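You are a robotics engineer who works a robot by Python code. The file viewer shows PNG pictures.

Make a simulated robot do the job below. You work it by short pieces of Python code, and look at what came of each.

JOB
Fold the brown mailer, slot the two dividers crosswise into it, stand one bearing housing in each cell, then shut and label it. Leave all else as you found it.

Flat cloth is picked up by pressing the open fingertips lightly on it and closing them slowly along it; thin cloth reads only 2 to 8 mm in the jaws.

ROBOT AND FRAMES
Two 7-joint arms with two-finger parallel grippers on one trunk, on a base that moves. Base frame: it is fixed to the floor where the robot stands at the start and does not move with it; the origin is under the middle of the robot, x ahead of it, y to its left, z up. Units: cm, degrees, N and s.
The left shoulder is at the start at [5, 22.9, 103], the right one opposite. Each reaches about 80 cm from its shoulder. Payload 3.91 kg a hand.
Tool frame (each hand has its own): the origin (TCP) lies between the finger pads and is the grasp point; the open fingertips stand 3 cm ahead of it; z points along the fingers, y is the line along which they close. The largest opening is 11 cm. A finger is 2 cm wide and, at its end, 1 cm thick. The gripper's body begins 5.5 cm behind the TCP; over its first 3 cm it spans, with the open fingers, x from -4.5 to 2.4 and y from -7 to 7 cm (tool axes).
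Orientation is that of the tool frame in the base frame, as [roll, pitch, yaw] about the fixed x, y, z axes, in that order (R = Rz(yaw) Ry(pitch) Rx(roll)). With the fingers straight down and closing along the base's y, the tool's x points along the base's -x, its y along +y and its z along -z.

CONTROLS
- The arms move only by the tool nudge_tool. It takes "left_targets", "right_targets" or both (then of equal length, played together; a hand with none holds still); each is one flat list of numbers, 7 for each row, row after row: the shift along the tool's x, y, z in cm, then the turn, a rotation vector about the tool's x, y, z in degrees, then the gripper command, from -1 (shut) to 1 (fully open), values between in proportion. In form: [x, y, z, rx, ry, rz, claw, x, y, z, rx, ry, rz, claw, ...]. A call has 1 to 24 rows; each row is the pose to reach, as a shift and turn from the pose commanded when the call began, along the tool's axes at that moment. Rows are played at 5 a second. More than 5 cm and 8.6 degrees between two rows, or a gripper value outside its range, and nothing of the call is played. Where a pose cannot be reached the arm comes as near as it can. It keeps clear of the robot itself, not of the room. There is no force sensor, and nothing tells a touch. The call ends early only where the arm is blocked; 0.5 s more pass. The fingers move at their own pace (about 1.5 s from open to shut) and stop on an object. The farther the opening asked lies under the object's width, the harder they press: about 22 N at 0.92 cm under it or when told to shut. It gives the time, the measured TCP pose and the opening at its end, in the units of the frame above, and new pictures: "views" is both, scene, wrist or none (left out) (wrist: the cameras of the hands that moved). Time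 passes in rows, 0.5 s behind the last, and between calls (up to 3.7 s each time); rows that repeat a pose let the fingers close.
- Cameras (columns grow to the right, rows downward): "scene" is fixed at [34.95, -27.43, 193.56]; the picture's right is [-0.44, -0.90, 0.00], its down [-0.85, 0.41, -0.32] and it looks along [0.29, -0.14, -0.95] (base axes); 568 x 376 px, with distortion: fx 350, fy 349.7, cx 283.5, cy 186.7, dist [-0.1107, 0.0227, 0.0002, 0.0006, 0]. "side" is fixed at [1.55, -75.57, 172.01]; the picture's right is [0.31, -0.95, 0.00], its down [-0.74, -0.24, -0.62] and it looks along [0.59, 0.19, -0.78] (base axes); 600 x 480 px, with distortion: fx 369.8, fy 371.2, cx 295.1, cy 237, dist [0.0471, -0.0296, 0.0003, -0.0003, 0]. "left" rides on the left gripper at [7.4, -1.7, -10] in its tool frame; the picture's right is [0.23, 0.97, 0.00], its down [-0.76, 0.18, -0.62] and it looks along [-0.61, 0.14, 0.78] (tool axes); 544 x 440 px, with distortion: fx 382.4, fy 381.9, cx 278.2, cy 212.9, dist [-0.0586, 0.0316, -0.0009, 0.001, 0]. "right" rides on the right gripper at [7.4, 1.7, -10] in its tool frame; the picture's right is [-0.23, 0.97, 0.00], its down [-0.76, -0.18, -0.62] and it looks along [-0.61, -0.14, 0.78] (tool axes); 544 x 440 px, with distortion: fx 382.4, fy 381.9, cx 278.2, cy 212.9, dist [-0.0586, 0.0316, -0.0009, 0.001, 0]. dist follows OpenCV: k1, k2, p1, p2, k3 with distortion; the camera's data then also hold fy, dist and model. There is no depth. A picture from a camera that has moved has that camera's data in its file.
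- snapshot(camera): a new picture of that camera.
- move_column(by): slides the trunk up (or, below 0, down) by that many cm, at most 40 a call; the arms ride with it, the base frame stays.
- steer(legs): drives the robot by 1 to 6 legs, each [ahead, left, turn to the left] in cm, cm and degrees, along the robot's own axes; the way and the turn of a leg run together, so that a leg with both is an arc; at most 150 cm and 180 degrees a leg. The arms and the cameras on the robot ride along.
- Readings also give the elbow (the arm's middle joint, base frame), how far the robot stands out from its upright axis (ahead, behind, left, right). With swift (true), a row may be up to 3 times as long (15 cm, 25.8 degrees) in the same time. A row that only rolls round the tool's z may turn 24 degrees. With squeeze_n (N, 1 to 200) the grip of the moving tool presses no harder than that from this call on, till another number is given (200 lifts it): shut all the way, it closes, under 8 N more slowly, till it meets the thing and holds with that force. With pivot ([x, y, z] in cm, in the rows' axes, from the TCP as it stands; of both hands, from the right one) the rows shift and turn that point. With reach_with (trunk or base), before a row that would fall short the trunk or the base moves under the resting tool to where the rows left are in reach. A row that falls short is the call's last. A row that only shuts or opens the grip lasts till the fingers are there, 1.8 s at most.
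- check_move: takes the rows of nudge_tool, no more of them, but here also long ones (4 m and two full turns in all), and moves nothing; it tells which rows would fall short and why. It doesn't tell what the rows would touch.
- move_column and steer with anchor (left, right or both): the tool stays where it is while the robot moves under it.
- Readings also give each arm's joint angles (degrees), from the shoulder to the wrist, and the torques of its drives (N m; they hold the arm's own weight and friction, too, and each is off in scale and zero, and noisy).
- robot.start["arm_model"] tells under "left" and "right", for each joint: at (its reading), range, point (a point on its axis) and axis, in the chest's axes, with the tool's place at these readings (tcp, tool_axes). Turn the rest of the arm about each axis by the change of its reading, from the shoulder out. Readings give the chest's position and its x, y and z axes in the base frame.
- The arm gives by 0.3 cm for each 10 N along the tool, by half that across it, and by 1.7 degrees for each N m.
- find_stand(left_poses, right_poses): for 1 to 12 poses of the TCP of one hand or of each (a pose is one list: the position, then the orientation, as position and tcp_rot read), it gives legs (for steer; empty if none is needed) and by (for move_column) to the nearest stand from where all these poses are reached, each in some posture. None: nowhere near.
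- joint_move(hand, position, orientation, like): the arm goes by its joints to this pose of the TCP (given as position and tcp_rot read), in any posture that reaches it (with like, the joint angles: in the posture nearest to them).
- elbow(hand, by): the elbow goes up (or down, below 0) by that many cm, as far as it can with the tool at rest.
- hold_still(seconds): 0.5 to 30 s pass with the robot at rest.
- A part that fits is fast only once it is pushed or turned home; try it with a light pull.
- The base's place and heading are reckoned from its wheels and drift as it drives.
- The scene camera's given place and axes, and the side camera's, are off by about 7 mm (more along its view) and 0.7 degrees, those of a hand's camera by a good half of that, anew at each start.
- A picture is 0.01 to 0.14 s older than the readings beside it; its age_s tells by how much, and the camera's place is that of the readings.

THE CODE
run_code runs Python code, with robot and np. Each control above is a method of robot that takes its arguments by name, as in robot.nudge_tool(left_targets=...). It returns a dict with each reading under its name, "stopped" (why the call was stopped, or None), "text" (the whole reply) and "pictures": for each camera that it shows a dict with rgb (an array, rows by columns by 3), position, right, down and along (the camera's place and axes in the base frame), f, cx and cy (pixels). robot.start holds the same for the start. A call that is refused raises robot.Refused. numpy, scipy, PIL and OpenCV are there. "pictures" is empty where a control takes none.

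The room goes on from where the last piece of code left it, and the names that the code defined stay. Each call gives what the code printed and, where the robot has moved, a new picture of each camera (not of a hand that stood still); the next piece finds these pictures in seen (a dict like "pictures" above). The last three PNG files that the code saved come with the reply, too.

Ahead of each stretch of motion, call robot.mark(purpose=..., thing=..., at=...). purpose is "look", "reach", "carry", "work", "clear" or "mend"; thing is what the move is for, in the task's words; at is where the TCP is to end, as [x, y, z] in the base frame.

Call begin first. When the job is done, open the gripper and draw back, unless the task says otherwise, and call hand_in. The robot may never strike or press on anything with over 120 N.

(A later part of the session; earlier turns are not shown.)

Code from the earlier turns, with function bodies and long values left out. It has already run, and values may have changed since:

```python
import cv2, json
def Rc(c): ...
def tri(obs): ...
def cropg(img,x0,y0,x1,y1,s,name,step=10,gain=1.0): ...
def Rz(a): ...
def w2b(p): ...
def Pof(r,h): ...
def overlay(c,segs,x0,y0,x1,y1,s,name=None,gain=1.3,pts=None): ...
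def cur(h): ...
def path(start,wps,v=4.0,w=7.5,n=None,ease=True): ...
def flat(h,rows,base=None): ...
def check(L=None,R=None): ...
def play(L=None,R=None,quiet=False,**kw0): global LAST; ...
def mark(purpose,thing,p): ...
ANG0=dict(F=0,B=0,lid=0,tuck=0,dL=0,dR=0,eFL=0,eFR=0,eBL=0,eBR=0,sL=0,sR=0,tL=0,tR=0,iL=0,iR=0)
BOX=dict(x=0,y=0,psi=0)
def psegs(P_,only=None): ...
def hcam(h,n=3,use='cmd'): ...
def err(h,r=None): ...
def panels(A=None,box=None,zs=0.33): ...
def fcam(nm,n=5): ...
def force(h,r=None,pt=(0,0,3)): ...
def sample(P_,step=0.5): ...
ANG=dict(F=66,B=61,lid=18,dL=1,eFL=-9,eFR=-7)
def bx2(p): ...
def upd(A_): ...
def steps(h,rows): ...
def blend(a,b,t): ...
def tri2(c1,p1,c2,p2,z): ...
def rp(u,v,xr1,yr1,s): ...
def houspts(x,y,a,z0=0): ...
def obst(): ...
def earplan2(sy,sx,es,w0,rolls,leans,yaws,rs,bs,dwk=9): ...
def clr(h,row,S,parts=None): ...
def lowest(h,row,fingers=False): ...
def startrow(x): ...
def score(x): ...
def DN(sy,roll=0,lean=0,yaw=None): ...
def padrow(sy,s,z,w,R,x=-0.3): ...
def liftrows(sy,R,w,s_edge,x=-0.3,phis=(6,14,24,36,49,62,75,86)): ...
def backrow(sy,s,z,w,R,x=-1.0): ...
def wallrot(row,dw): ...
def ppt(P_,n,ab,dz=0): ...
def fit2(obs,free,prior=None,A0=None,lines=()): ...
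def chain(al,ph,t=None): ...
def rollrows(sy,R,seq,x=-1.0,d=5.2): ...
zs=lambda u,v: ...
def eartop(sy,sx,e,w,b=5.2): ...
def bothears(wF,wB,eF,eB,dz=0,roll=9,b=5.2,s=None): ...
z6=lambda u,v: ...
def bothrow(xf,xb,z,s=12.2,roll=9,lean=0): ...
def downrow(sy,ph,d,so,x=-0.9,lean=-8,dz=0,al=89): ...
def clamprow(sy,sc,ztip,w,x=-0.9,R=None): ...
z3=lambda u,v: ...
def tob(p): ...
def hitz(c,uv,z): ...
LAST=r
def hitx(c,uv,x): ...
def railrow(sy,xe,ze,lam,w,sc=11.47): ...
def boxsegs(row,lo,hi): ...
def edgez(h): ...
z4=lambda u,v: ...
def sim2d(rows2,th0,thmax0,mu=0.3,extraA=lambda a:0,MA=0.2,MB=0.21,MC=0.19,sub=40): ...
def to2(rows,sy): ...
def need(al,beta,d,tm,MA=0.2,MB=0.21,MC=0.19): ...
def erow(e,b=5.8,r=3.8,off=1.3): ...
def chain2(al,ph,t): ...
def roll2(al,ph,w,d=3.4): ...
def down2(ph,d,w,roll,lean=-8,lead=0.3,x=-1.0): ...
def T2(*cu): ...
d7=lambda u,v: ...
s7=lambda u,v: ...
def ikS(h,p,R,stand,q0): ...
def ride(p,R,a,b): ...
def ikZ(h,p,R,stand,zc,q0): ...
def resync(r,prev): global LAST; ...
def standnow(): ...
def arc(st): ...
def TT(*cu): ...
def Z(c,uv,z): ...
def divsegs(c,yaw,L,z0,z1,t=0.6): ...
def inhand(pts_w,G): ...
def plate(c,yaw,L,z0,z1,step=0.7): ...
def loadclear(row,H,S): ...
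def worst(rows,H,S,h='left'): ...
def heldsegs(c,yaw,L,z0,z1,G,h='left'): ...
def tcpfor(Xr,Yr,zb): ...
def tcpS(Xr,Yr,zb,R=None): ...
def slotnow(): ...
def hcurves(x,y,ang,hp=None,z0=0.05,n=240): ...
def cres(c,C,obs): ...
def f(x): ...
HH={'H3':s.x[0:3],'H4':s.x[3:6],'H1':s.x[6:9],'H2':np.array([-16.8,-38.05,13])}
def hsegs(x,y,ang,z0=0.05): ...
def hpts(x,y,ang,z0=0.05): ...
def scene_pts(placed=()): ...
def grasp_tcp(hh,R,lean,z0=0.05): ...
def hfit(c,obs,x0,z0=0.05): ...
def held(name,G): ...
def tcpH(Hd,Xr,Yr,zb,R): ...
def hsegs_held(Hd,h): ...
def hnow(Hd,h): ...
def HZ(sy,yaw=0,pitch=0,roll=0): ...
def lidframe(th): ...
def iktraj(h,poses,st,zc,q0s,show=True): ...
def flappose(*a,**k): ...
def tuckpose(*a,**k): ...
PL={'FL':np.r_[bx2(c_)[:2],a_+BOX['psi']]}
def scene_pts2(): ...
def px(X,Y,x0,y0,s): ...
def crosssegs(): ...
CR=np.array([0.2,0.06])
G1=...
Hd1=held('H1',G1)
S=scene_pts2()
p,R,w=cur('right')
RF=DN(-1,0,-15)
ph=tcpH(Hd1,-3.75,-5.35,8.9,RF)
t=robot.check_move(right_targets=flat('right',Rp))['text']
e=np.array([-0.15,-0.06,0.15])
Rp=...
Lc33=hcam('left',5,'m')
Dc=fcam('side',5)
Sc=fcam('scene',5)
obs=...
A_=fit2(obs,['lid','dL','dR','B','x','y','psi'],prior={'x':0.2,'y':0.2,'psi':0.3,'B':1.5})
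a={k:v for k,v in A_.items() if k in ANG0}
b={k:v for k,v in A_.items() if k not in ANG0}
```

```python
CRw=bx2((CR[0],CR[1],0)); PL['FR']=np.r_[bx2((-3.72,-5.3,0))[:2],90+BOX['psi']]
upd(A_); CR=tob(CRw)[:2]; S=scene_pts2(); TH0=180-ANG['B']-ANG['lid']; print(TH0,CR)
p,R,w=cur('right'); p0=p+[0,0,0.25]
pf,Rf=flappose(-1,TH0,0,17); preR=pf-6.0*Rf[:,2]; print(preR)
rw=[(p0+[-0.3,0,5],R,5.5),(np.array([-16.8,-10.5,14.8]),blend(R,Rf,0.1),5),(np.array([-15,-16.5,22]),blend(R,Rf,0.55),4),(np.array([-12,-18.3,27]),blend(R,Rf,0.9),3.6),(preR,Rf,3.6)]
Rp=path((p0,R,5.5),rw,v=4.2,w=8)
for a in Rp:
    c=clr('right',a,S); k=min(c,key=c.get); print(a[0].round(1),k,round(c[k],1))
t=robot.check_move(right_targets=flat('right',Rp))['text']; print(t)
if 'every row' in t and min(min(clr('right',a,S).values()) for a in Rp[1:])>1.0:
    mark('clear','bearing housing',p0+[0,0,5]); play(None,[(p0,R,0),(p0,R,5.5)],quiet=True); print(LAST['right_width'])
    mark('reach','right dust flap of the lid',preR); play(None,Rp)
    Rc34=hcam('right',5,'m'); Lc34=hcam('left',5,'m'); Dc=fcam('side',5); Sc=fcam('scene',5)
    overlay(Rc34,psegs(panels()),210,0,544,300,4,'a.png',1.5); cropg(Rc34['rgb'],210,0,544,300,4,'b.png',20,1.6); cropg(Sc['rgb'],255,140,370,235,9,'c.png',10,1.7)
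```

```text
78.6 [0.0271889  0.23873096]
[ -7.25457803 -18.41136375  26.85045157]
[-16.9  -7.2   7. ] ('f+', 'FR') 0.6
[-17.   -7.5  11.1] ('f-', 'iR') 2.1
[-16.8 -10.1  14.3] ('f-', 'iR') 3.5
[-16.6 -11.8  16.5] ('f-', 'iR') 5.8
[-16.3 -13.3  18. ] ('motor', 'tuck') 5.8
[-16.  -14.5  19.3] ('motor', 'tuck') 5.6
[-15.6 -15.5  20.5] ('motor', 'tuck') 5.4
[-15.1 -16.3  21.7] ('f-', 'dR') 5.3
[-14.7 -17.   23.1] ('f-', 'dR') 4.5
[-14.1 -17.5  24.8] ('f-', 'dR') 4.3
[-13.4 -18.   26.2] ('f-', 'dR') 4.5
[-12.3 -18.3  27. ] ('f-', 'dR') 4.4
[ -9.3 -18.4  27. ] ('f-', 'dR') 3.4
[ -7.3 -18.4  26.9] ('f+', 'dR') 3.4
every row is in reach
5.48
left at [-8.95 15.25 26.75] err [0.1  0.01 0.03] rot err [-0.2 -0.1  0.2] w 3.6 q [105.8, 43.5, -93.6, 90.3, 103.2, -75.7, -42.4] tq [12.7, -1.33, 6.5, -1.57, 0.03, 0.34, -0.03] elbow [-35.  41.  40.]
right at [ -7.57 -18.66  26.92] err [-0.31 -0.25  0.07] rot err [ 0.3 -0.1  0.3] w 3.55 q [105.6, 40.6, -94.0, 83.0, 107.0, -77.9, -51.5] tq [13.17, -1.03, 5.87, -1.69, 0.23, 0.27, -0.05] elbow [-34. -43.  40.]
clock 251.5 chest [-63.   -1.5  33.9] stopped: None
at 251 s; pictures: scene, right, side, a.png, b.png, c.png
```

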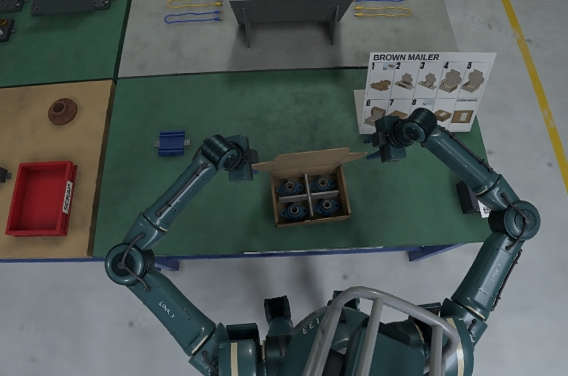

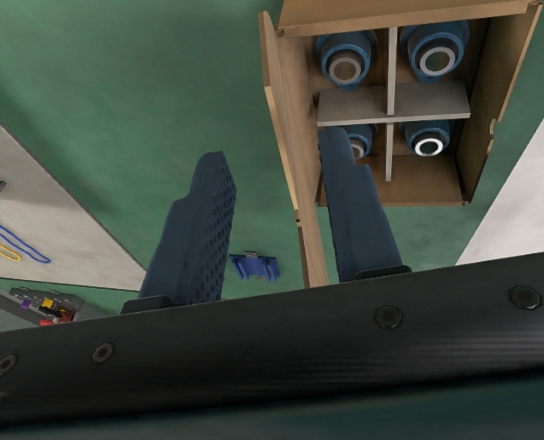

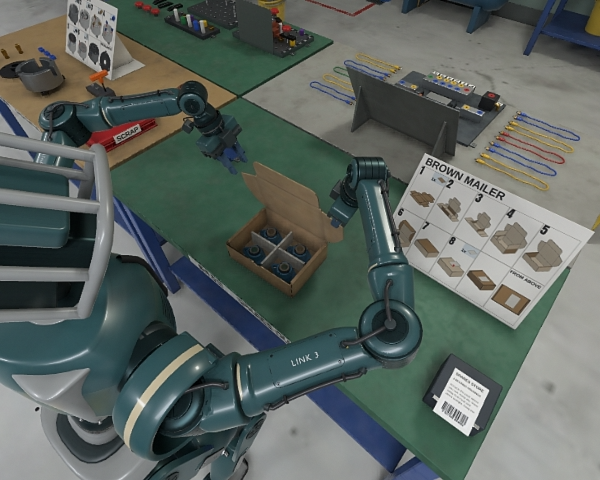

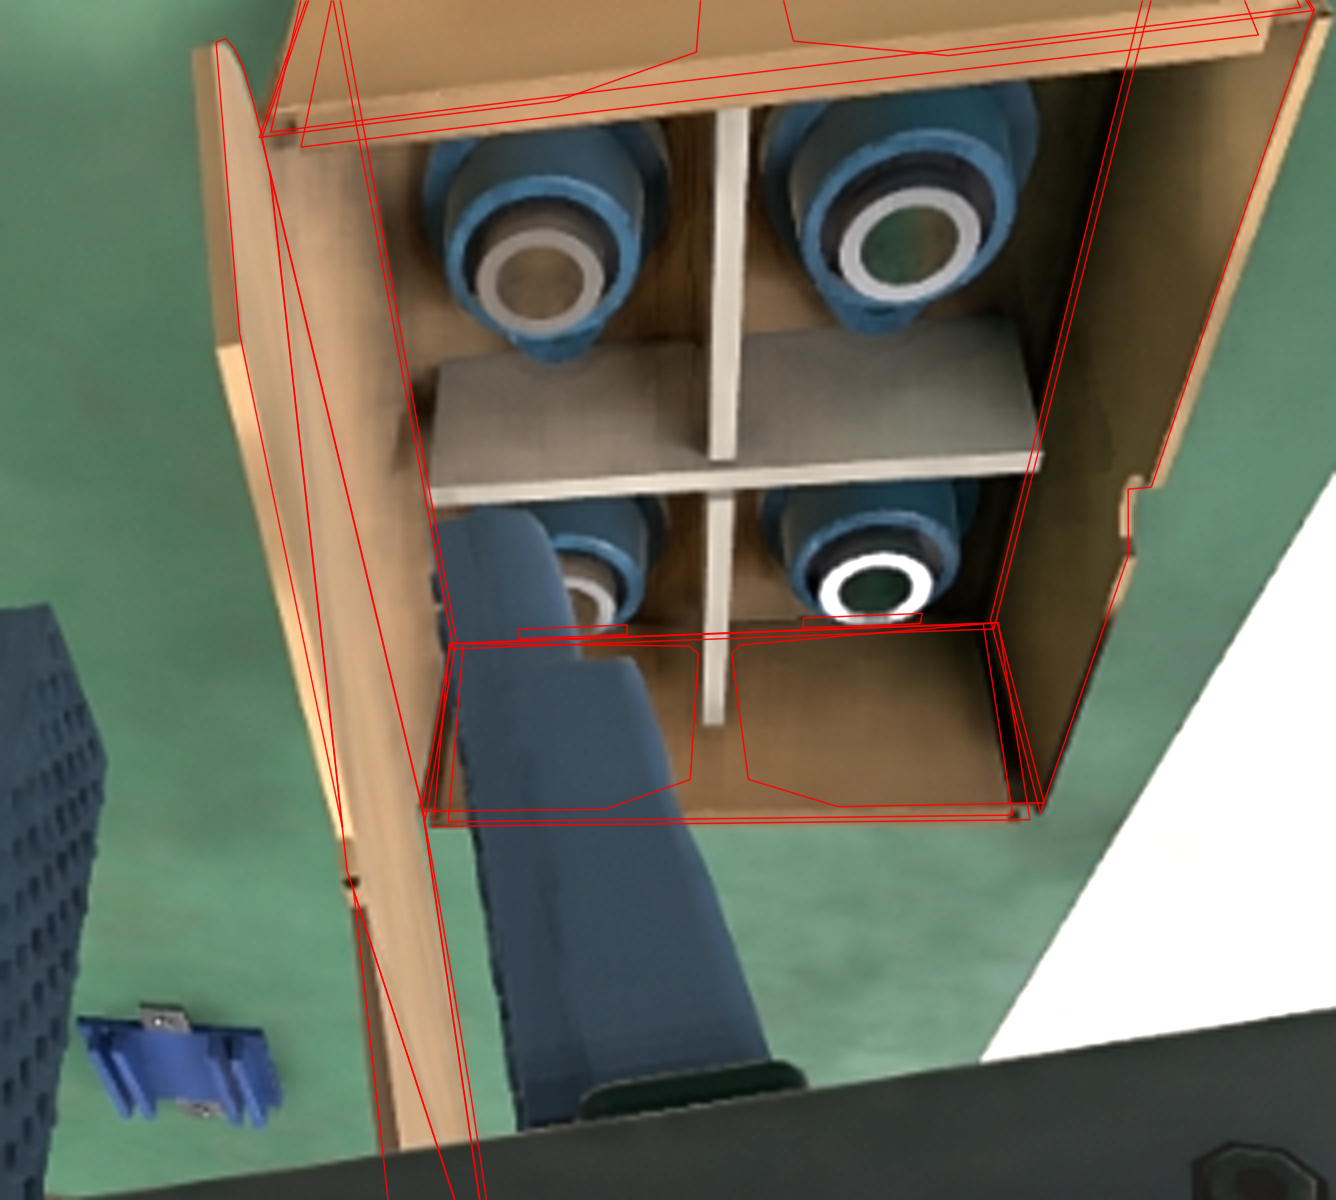

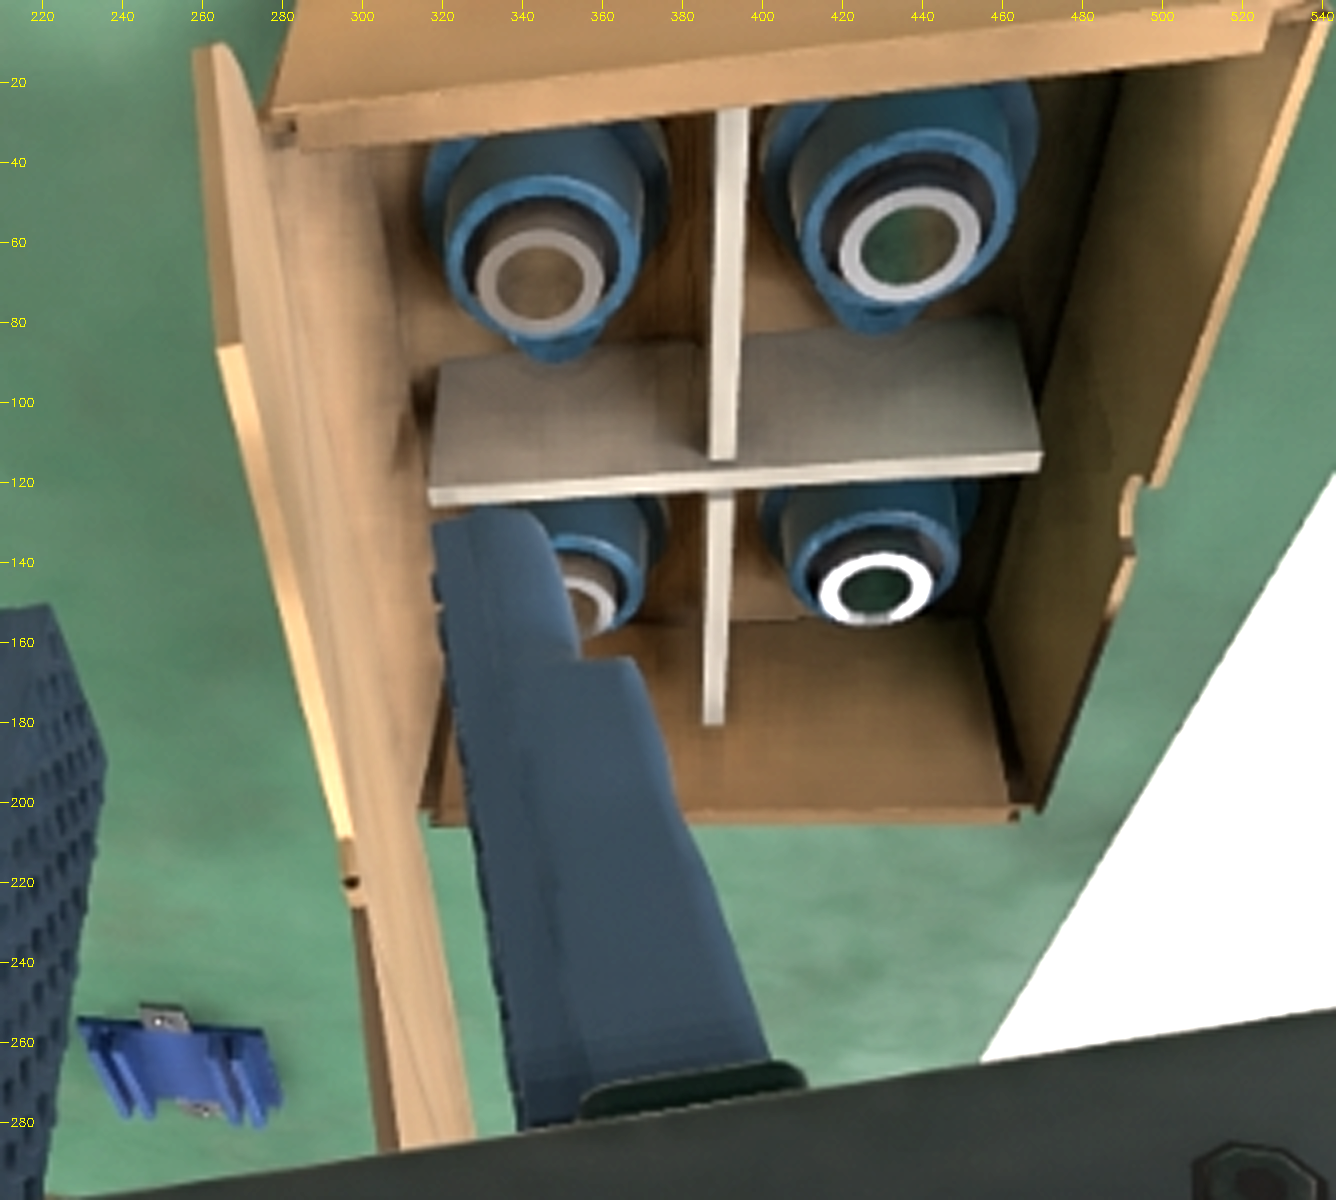

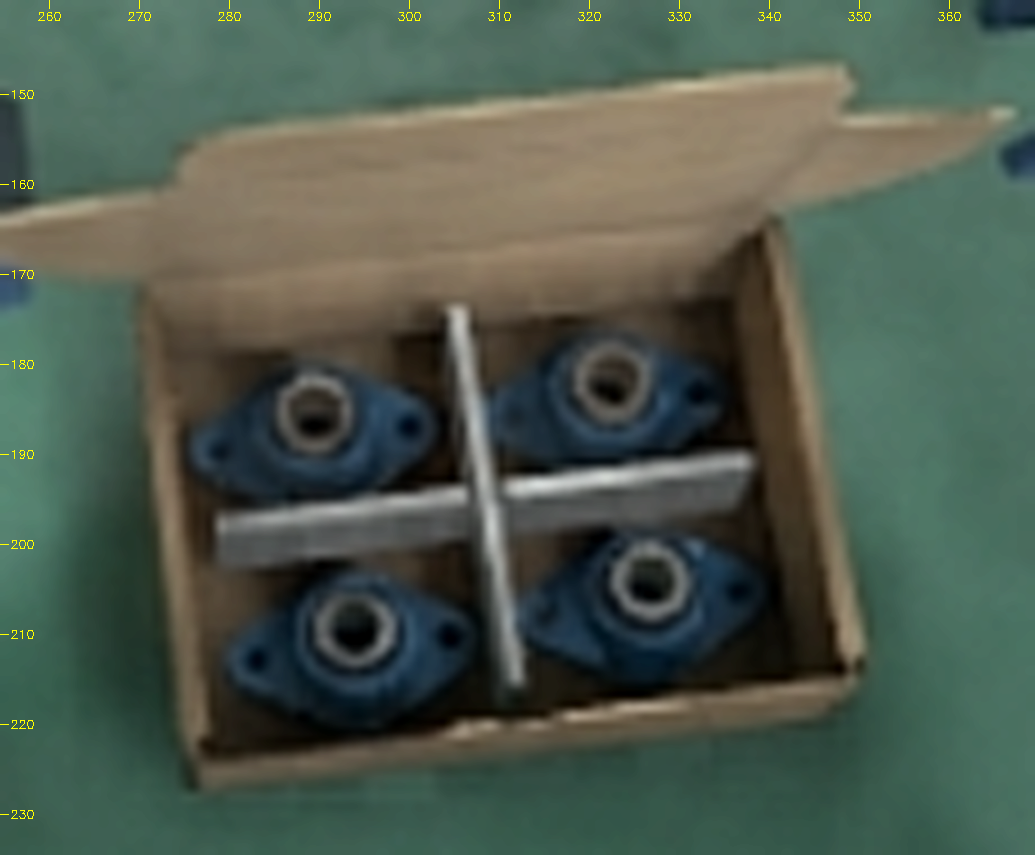

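```python
cropg(Lc34['rgb'],0,0,340,300,4,'a.png',20,1.6)
def TB(*cu):
    p,e=tri(list(cu)); return tob(w2b(p)).round(2),np.round(e,1)
pairs={'FL collar':((111.7,61.5),(428,146.5)),'BL collar':((210.5,67.3),(355,150)),'FR collar':((129.5,148),(436.7,60.5)),'BR collar':((199.3,148.3),(344.5,69.5)),
'short front top':((83,116.5),(469.5,114.7)),'short back top':((235.5,123),(317,123.5))}
for k,(a,b) in pairs.items(): print(k,TB((Lc34,a),(Rc34,b)))
a=np.clip(cv2.resize(Lc34['rgb'][0:60,240:320],None,fx=10,fy=10,interpolation=cv2.INTER_CUBIC)*1.6,0,255).astype(np.uint8)
cropg(Lc34['rgb'],245,10,315,60,14,'b.png',10,1.6); cropg(Rc34['rgb'],250,5,320,55,14,'c.png',10,1.6)
```

```text
FL collar (array([-4.03,  5.49,  4.1 ]), array([0.7, 0.5]))
BL collar (array([4.02, 5.71, 3.98]), array([2.6, 2.1]))
FR collar (array([-3.55, -5.32,  4.13]), array([0.9, 1.1]))
BR collar (array([ 4.07, -5.14,  3.97]), array([0.9, 1.1]))
short front top (array([-7.05,  0.09,  5.27]), array([0.4, 0.4]))
short back top (array([7.25, 0.15, 5.14]), array([0.4, 0.4]))
at 251 s; pictures: a.png, b.png, c.png
```

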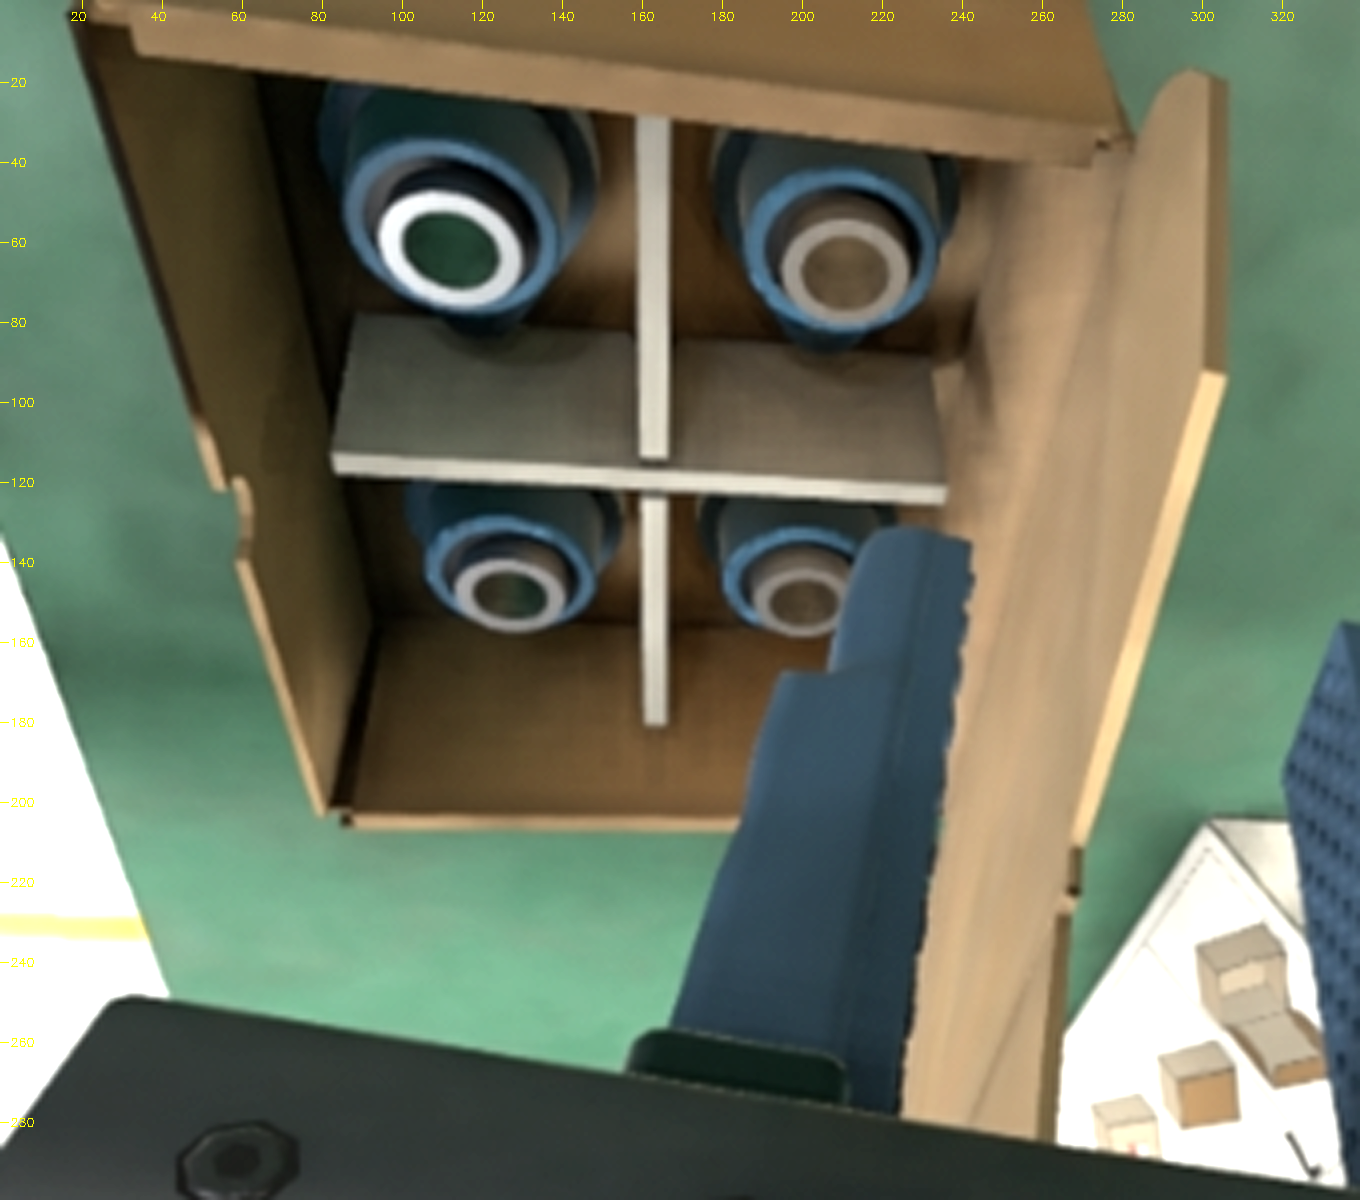

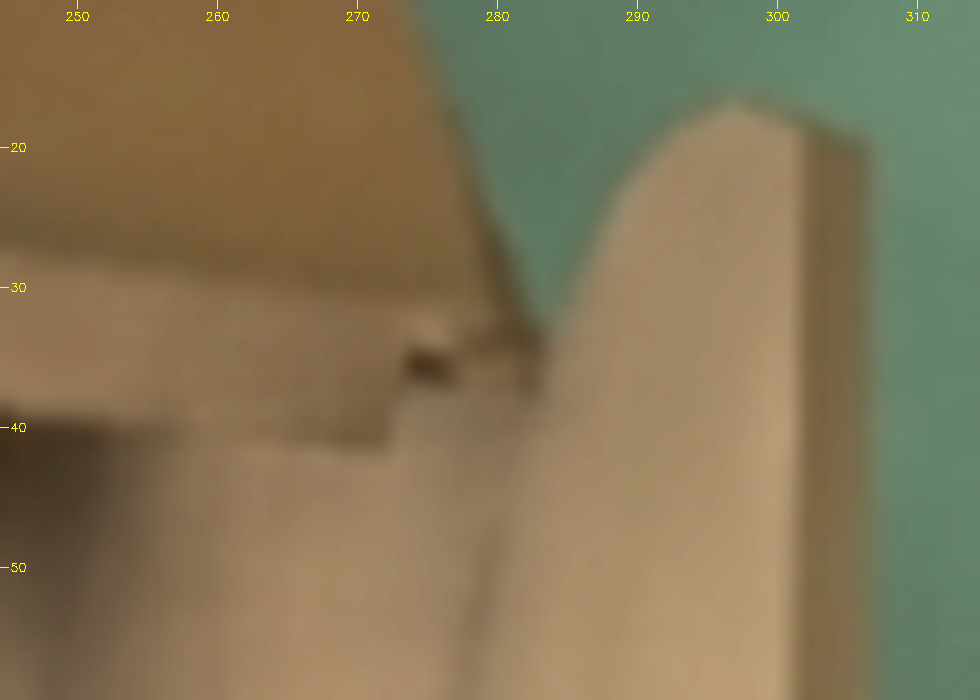

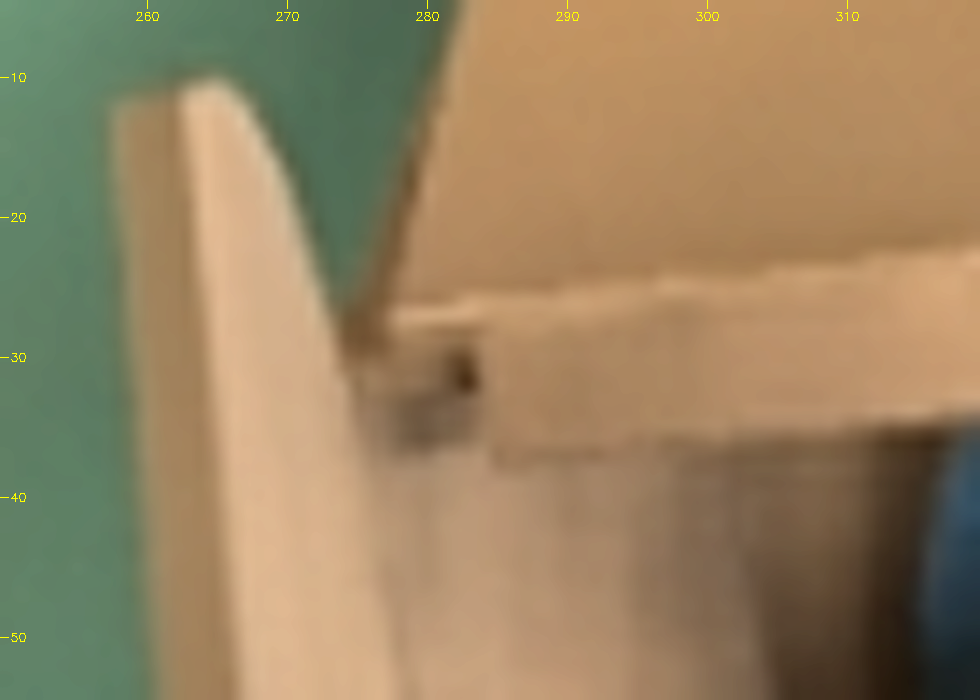

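```python
print('L wall front in',TB((Lc34,(33,12.5)),(Rc34,(461,201.3)))); print('R wall front in',TB((Lc34,(88,202)),(Rc34,(525.5,12))))
print('L wall back in',TB((Lc34,(272.2,41.8)),(Rc34,(319.5,202))))
print('F wall L top in',TB((Lc34,(20,5)),(Rc34,(469.5,200.5)))); print('F wall R top in',TB((Lc34,(81.5,201)),(Rc34,(537.5,5))))
print('notch',TB((Lc34,(55.5,121.5)),(Rc34,(492,140))),TB((Lc34,(60.5,139.5)),(Rc34,(497.5,120.5))))
obs=[(Lc34,'dL',(28.9,17),(300.3,92.7)),(Lc34,'dL',(28.9,17,-0.28),(305.7,93.5)),(Lc34,'dL',(31.15,10.75),(266.3,211)),(Lc34,'dL',(22.7,17),(301.7,18.3)),
 (Rc34,'dR',(28.9,-17),(269.3,85.5)),(Rc34,'dR',(28.9,-17,-0.28),(263.7,86.3)),(Rc34,'dR',(31.15,-10.75),(297.7,209)),(Rc34,'dR',(22.7,-17),(262.3,11.2)),
 (Lc34,'iL',(8,19.7,-0.28),(272.2,41.8)),(Rc34,'iR',(8,-19.7,-0.28),(284.6,37.3)),(Lc34,'iL',(-8,19.7,-0.28),(33,12.5)),(Rc34,'iR',(-8,-19.7,-0.28),(525.5,12)),
 (Rc34,'iL',(-8,19.7,-0.28),(461,201.3)),(Lc34,'iR',(-8,-19.7,-0.28),(88,202))]
A_=fit2(obs,['lid','dL','dR','B','x','y','psi','z'],prior={'x':0.3,'y':0.3,'psi':0.5,'B':1.5,'z':0.3})
```

```text
L wall front in (array([-7.94, 11.23,  7.41]), array([1.7, 1. ]))
R wall front in (array([ -8.21, -10.87,   7.39]), array([0.3, 0.6]))
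L wall back in (array([ 8.26, 11.03,  7.35]), array([0.3, 0.2]))
F wall L top in (array([-8.8 , 11.45,  7.13]), array([0.3, 0.1]))
F wall R top in (array([ -8.93, -11.08,   7.1 ]), array([0.1, 0.2]))
notch (array([-8.86,  1.36,  7.36]), array([0.4, 0.3])) (array([-8.89, -0.95,  7.26]), array([0.6, 0.6]))
{'lid': 14.38, 'dL': -0.6, 'dR': -0.19, 'B': 86.9, 'x': -12.8, 'y': -1.77, 'psi': 1.47, 'z': 0.05} res [1.  0.9 1.2 1.1 0.8 0.9 1.6 1.2 3.1 3.6 3.7 2.9 2.2 2.2] []
at 251 s; pictures: none, as the robot has not moved
```

```python
A_=fit2(obs[:8]+[(o[0],o[1],(o[2][0],o[2][1],-0.17),o[3],0.6) for o in obs[8:]],['lid','dL','dR','B','x','y','psi'],prior={'x':0.3,'y':0.3,'psi':0.5,'B':1.5},A0={'z':-0.13})
PLw=dict(PL); CRw=bx2((0.1,0.12,0)); upd(A_); BOX['z']=-0.13; CR=tob(CRw)[:2]
_lf=lidframe
def lidframe(th):
    B=np.radians(ANG['B']); H=bx2((8.4+7.25*np.cos(B),0,0.2+BOX.get('z',0)+7.25*np.sin(B))); Rb=Rz(BOX['psi']); t=np.radians(th)
    return H,Rb@np.array([-np.cos(t),0,np.sin(t)]),Rb@np.array([-np.sin(t),0,-np.cos(t)]),Rb@np.array([0,1.,0])
TH0=180-ANG['B']-ANG['lid']; print(TH0,CR,lidframe(0)[0])
def lidS(th,phi,tau=0,skip=()):
    S_=sample(panels({'lid':180-ANG['B']-th,'dL':phi,'dR':phi,'tuck':tau})); return {k:v for k,v in S_.items() if k not in skip}
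fold=[(TH0+(85-TH0)*min(1,i/6),93*i/12) for i in range(1,13)]
low=[(t,93) for t in np.linspace(85,29,12)[1:]]
for th,ph_ in [(TH0,0)]+fold[1::2]+low[1::3]+[low[-1]]:
    S_=lidS(th,ph_,skip=('dL','dR')); out=[]
    for h,sy in (('left',1),('right',-1)):
        row=(*flappose(sy,th,ph_,17),0.28); c=clr(h,row,S_); k=min(c,key=c.get); out.append(f'{row[0].round(1)} {k} {c[k]:.1f} low {lowest(h,row):.1f}')
    print(round(th),round(ph_),out)
Lq=[(*flappose(1,t,f,17),0) for t,f in [(TH0,0)]+fold+low]; Rq=[(*flappose(-1,t,f,17),0) for t,f in [(TH0,0)]+fold+low]
check(Lq,Rq); print(steps('left',Lq))
```

```text
{'lid': 11.66, 'dL': -1.55, 'dR': -0.92, 'B': 88.76, 'x': -12.8, 'y': -1.76, 'psi': 1.5} res [2.9 2.6 3.2 2.4 2.5 2.3 3.4 2.7 1.5 1.3 0.8 1.  0.8 0.9] []
79.58 [0.12705538 0.03993731] [-4.24603938 -1.53600666  7.31830219]
80 0 ["[-7.2 13.4 21.2] ('motor', 'tuck') 1.8 low 24.4", "[ -6.4 -16.6  21.2] ('motor', 'tuck') 1.8 low 24.4"]
81 16 ["[-7.9 13.2 21.1] ('motor', 'tuck') 1.7 low 24.4", "[ -7.1 -16.5  21.1] ('motor', 'tuck') 1.7 low 24.4"]
83 31 ["[-8.5 12.7 21. ] ('motor', 'tuck') 1.6 low 24.6", "[ -7.7 -16.   21. ] ('motor', 'tuck') 1.6 low 24.6"]
85 46 ["[-8.9 12.  21.1] ('motor', 'tuck') 1.5 low 24.9", "[ -8.2 -15.3  21.1] ('motor', 'tuck') 1.5 low 24.9"]
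85 62 ["[-9.5 11.1 21. ] ('motor', 'tuck') 1.4 low 24.9", "[ -8.9 -14.4  21. ] ('motor', 'tuck') 1.4 low 24.9"]
85 78 ["[-9.9 10.  21. ] ('motor', 'tuck') 1.2 low 24.9", "[ -9.3 -13.3  21. ] ('motor', 'tuck') 1.2 low 24.9"]
85 93 ["[-10.    8.8  21. ] ('motor', 'tuck') 1.0 low 24.9", "[ -9.4 -12.2  21. ] ('motor', 'tuck') 1.0 low 24.9"]
75 93 ["[-12.3   8.8  19.8] ('motor', 'tuck') 1.0 low 21.4", "[-11.7 -12.3  19.8] ('motor', 'tuck') 1.0 low 21.4"]
60 93 ["[-15.3   8.7  17.3] ('motor', 'tuck') 1.0 low 15.3", "[-14.7 -12.3  17.3] ('motor', 'tuck') 1.0 low 15.3"]
44 93 ["[-17.5   8.6  14.1] ('motor', 'tuck') 1.0 low 8.7", "[-17.  -12.4  14.1] ('motor', 'tuck') 1.0 low 8.7"]
29 93 ["[-18.9   8.6  10.4] ('motor', 'tuck') 1.0 low 1.9", "[-18.3 -12.4  10.4] ('motor', 'tuck') 1.0 low 1.9"]
29 93 ["[-18.9   8.6  10.4] ('motor', 'tuck') 1.0 low 1.9", "[-18.3 -12.4  10.4] ('motor', 'tuck') 1.0 low 1.9"]
24 rows: every row is in reach
[(6.2, 2.7), (0.4, 7.8), (0.4, 7.8), (0.4, 7.8), (0.4, 7.8), (0.4, 7.8), (0.4, 7.8), (0.6, 7.8), (0.6, 7.8), (0.6, 7.8), (0.6, 7.7), (0.6, 7.7), (0.6, 7.8), (1.3, 5.1), (1.3, 5.1), (1.3, 5.1), (1.3, 5.1), (1.3, 5.1), (1.3, 5.1), (1.3, 5.1), (1.3, 5.1), (1.3, 5.1), (1.3, 5.1), (1.3, 5.1)]
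at 251 s; pictures: scene, side
```

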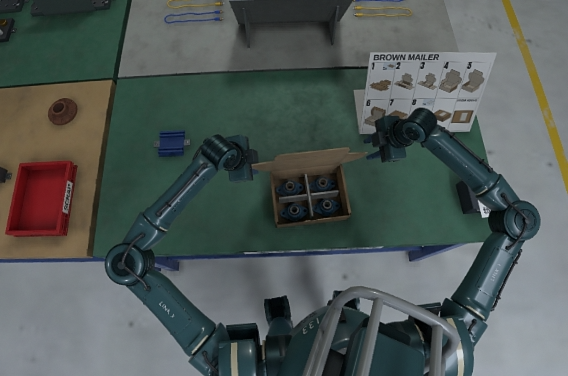

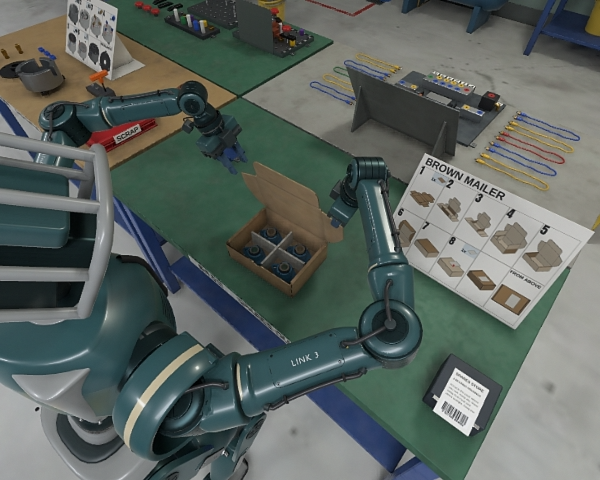

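```python
ANG['B']=87.5; BOX['z']=-0.05
A_=fit2(obs[:8]+[(o[0],o[1],(o[2][0],o[2][1],-0.1),o[3],0.5) for o in obs[8:]],['lid','dL','dR','x','y','psi'],prior={'x':0.3,'y':0.3,'psi':0.5})
upd(A_); CR=tob(CRw)[:2]; TH0=180-ANG['B']-ANG['lid']; print(TH0,lidframe(0)[0],BOX)
DL=16
eL=np.array([0.1,0.02,0.03]); eR=np.array([-0.25,-0.15,0.05])
pl,Rl_=flappose(1,TH0,0,DL); pr,Rr_=flappose(-1,TH0,0,DL)
Lp=path('left',[(pl-eL-3*Rl_[:,2],Rl_,2.8),(pl-eL,Rl_,2.2)],n=4); Rp=path('right',[(pr-eR-3*Rr_[:,2],Rr_,2.8),(pr-eR,Rr_,2.2)],n=4)
S=lidS(TH0,0)
for a,b in zip(Lp,Rp): print(a[0].round(1),round(min(clr('left',a,S).values()),1),b[0].round(1),round(min(clr('right',b,S).values()),1))
mark('reach','dust flaps of the lid',pl); play(Lp,Rp)
Lc35=hcam('left',4,'m'); Rc35=hcam('right',4,'m'); sg=psegs(panels())
overlay(Lc35,sg,150,0,420,320,3,'a.png',1.5); overlay(Rc35,sg,140,0,410,320,3,'b.png',1.5);
print(w2b(Pof(LAST,'left'))-pl,w2b(Pof(LAST,'right'))-pr)
```

```text
{'lid': 13.48, 'dL': -1.0, 'dR': -0.5, 'x': -12.8, 'y': -1.76, 'psi': 1.48} res [2.2 1.9 2.4 1.4 1.8 1.7 2.7 1.6 1.1 1.  0.4 0.6 1.  1.2] []
79.02 [-4.08666717 -1.53487693  7.39309961] {'x': -12.8, 'y': -1.76, 'psi': 1.48, 'z': -0.05}
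[-8.6 14.9 25.9] 2.5 [ -7.1 -18.   25.9] 2.3
[-7.8 14.2 24.1] 1.4 [ -6.7 -17.3  24.1] 1.0
[-7.4 13.6 22.2] 1.1 [ -6.3 -16.7  22.1] 0.8
[-7.3 13.3 21.2] 1.1 [ -6.1 -16.4  21.2] 0.7
left at [-7.02 13.42 21.37] err [0.23 0.09 0.19] rot err [-0.1 -0.4  0.1] w 2.17 q [101.4, 38.2, -97.0, 85.3, 101.5, -71.5, -43.8] tq [13.95, -0.42, 6.64, -1.51, 0.03, 0.35, -0.08] elbow [-33.  39.  38.]
right at [ -6.3  -16.41  21.24] err [-0.17  0.    0.08] rot err [-0.   0.2  0.4] w 2.14 q [101.7, 36.7, -98.2, 81.8, 104.2, -71.7, -49.7] tq [13.97, 0.24, 5.85, -0.7, 0.08, 0.36, -0.06] elbow [-32. -41.  39.]
clock 253.0 chest [-63.   -1.6  33.8] stopped: None
[0.13442511 0.07108254 0.15628806] [0.08068301 0.15259219 0.02628806]
at 253 s; pictures: scene, right, left, side, a.png, b.png
```

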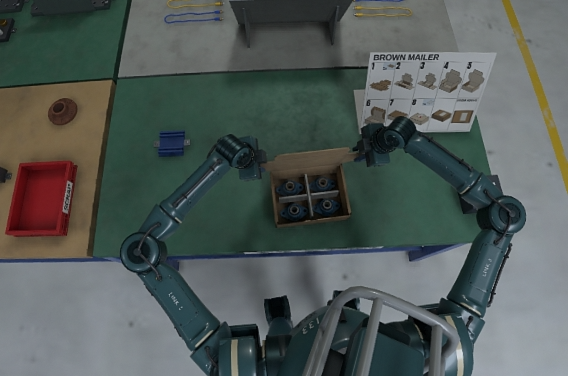

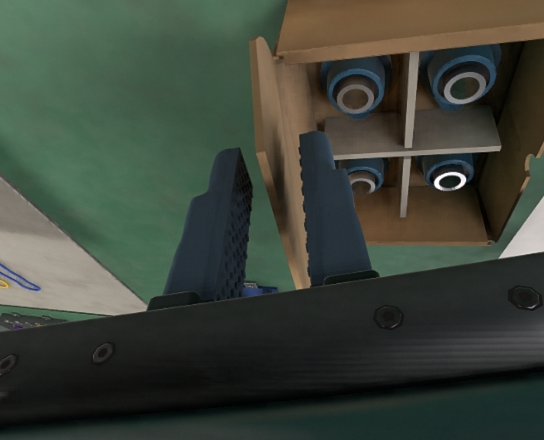

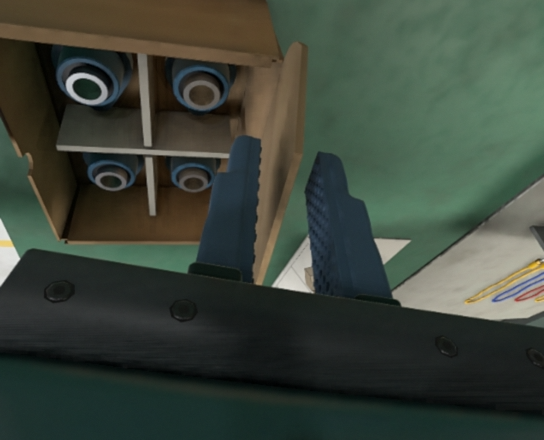

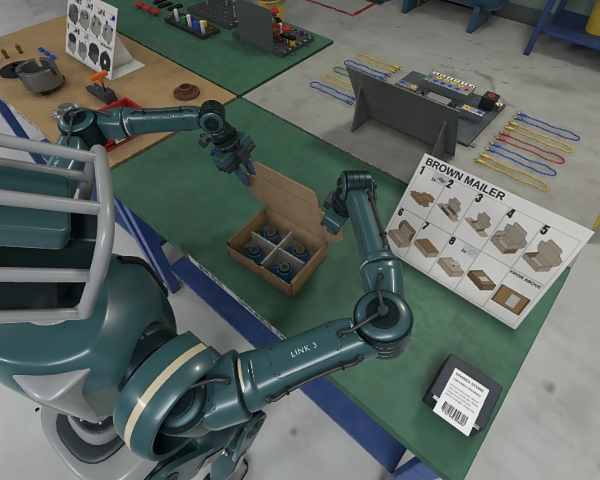

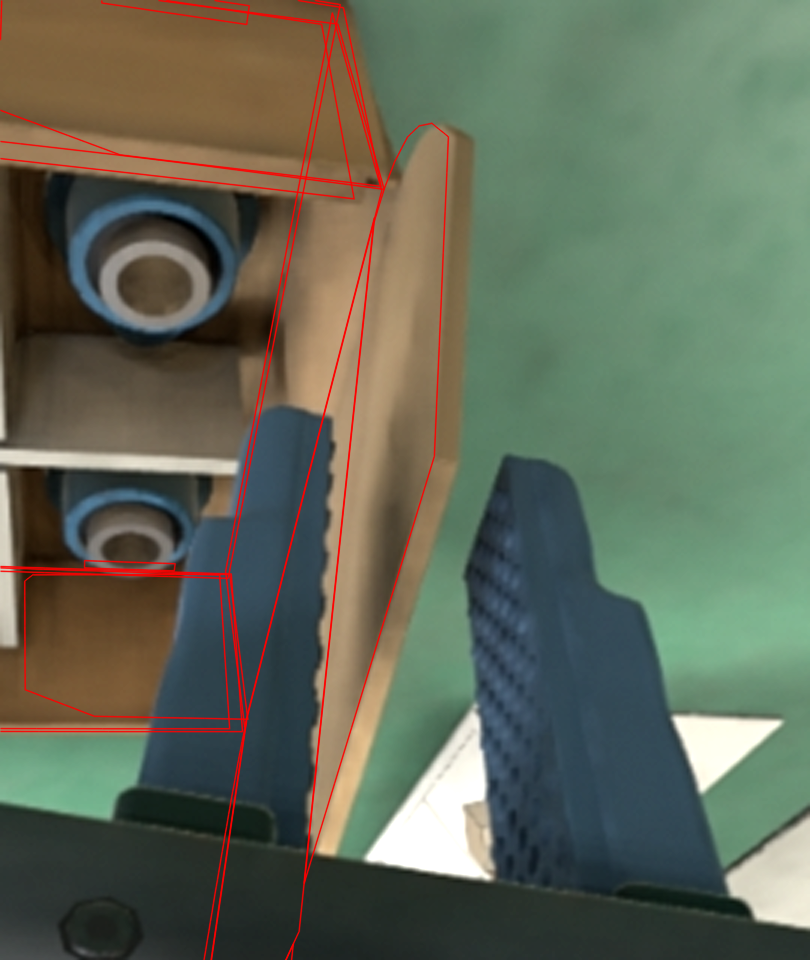

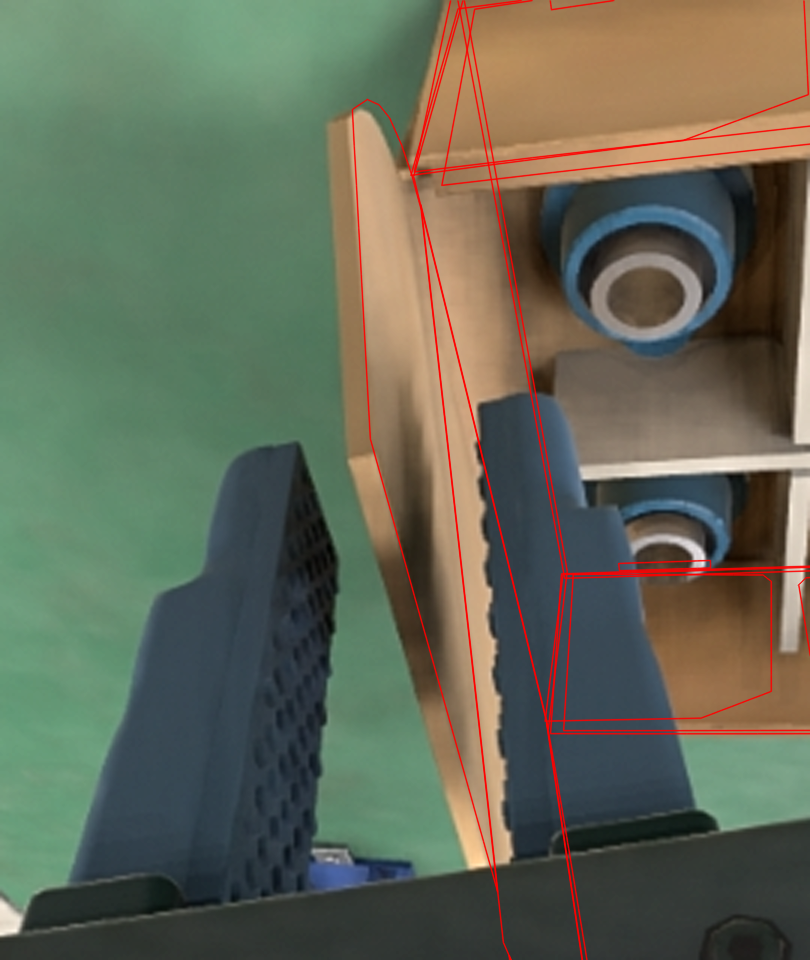

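```python
a,b=cur('left'),cur('right')
play([(a[0],a[1],1.0),(a[0],a[1],0)],[(b[0],b[1],1.0),(b[0],b[1],0)]); print(force('left'),force('right'))
EF={}; DF={}
for h,sy in (('left',1),('right',-1)):
    p_,R_=flappose(sy,TH0,0,DL); EF[h]=err(h); DF[h]=R_.T@(w2b(Pof(LAST,h))-p_)
print(EF,DF)
def frow(h,th,phi,w=0):
    sy=1 if h=='left' else -1; p_,R_=flappose(sy,th,phi,DL); return (p_+R_@DF[h]-EF[h],R_,w)
ph_s=np.r_[4,np.linspace(12,89,11),93]
fold=[(TH0+(85-TH0)*min(1,f/50),f) for f in ph_s]
if all(0.1<LAST[h+'_width']<0.4 for h in EF):
    mark('work','dust flaps of the lid',frow('left',85,93)[0])
    play([frow('left',*x) for x in fold],[frow('right',*x) for x in fold]); print(force('left'),force('right'))
    Lc36=hcam('left',4,'m'); Rc36=hcam('right',4,'m'); Dc=fcam('side',4); Sc=fcam('scene',4)
    sg=psegs(panels({'lid':180-ANG['B']-85,'dL':93,'dR':93}))
    overlay(Lc36,sg,0,0,544,320,2,'a.png',1.5); overlay(Rc36,sg,0,0,544,320,2,'b.png',1.5); overlay(Dc,sg,190,120,390,310,5,'c.png',1.4)
```

```text
left at [-7.01 13.43 21.37] err [0.24 0.1  0.19] rot err [-0.1 -0.4  0.1] w 0.21 q [101.4, 38.2, -97.0, 85.4, 101.4, -71.5, -43.7] tq [14.18, -0.23, 6.49, -0.93, 0.01, 0.34, 0.03] elbow [-33.  39.  38.]
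right at [ -6.25 -16.4   21.25] err [-0.12  0.01  0.09] rot err [-0.1 -0.3  0.1] w 0.27 q [101.7, 36.8, -98.2, 81.9, 104.0, -71.4, -49.5] tq [14.15, -0.17, 5.16, -0.39, 0.37, 0.08, 0.01] elbow [-32. -41.  39.]
clock 253.9 chest [-62.9  -1.6  33.8] stopped: None
[-0.  -0.1 -0.1] [ 1.6 -0.4  1. ]
{'left': array([0.24034108, 0.10392782, 0.18628806]), 'right': array([-0.1189492 ,  0.01053482,  0.08628806])} {'left': array([ 0.04235436,  0.16962162, -0.14352725]), 'right': array([-0.15373458, -0.13959088,  0.03380286])}
left at [-9.91  9.01 21.15] err [0.21 0.1  0.17] rot err [-0.3 -0.6 -0.3] w 0.21 q [107.8, 29.3, -104.1, 97.4, 84.1, -75.6, 73.5] tq [11.7, 0.12, 4.66, -1.18, 0.4, -0.93, 0.26] elbow [-31.  35.  42.]
right at [ -9.19 -12.2   21.12] err [-0.23  0.16  0.13] rot err [ 0.2 -0.4  1.1] w 0.25 q [110.0, 29.2, -107.7, 96.0, 86.8, -71.6, 68.0] tq [15.05, 3.9, 4.79, -3.36, -0.82, -0.97, 0.36] elbow [-32. -38.  43.]
clock 257.0 chest [-62.8  -1.5  33.8] stopped: None
[ 4.4 -3.3  1.6] [ 0.5  6.  -3. ]
at 257 s; pictures: scene, right, left, side, a.png, b.png, c.png
```

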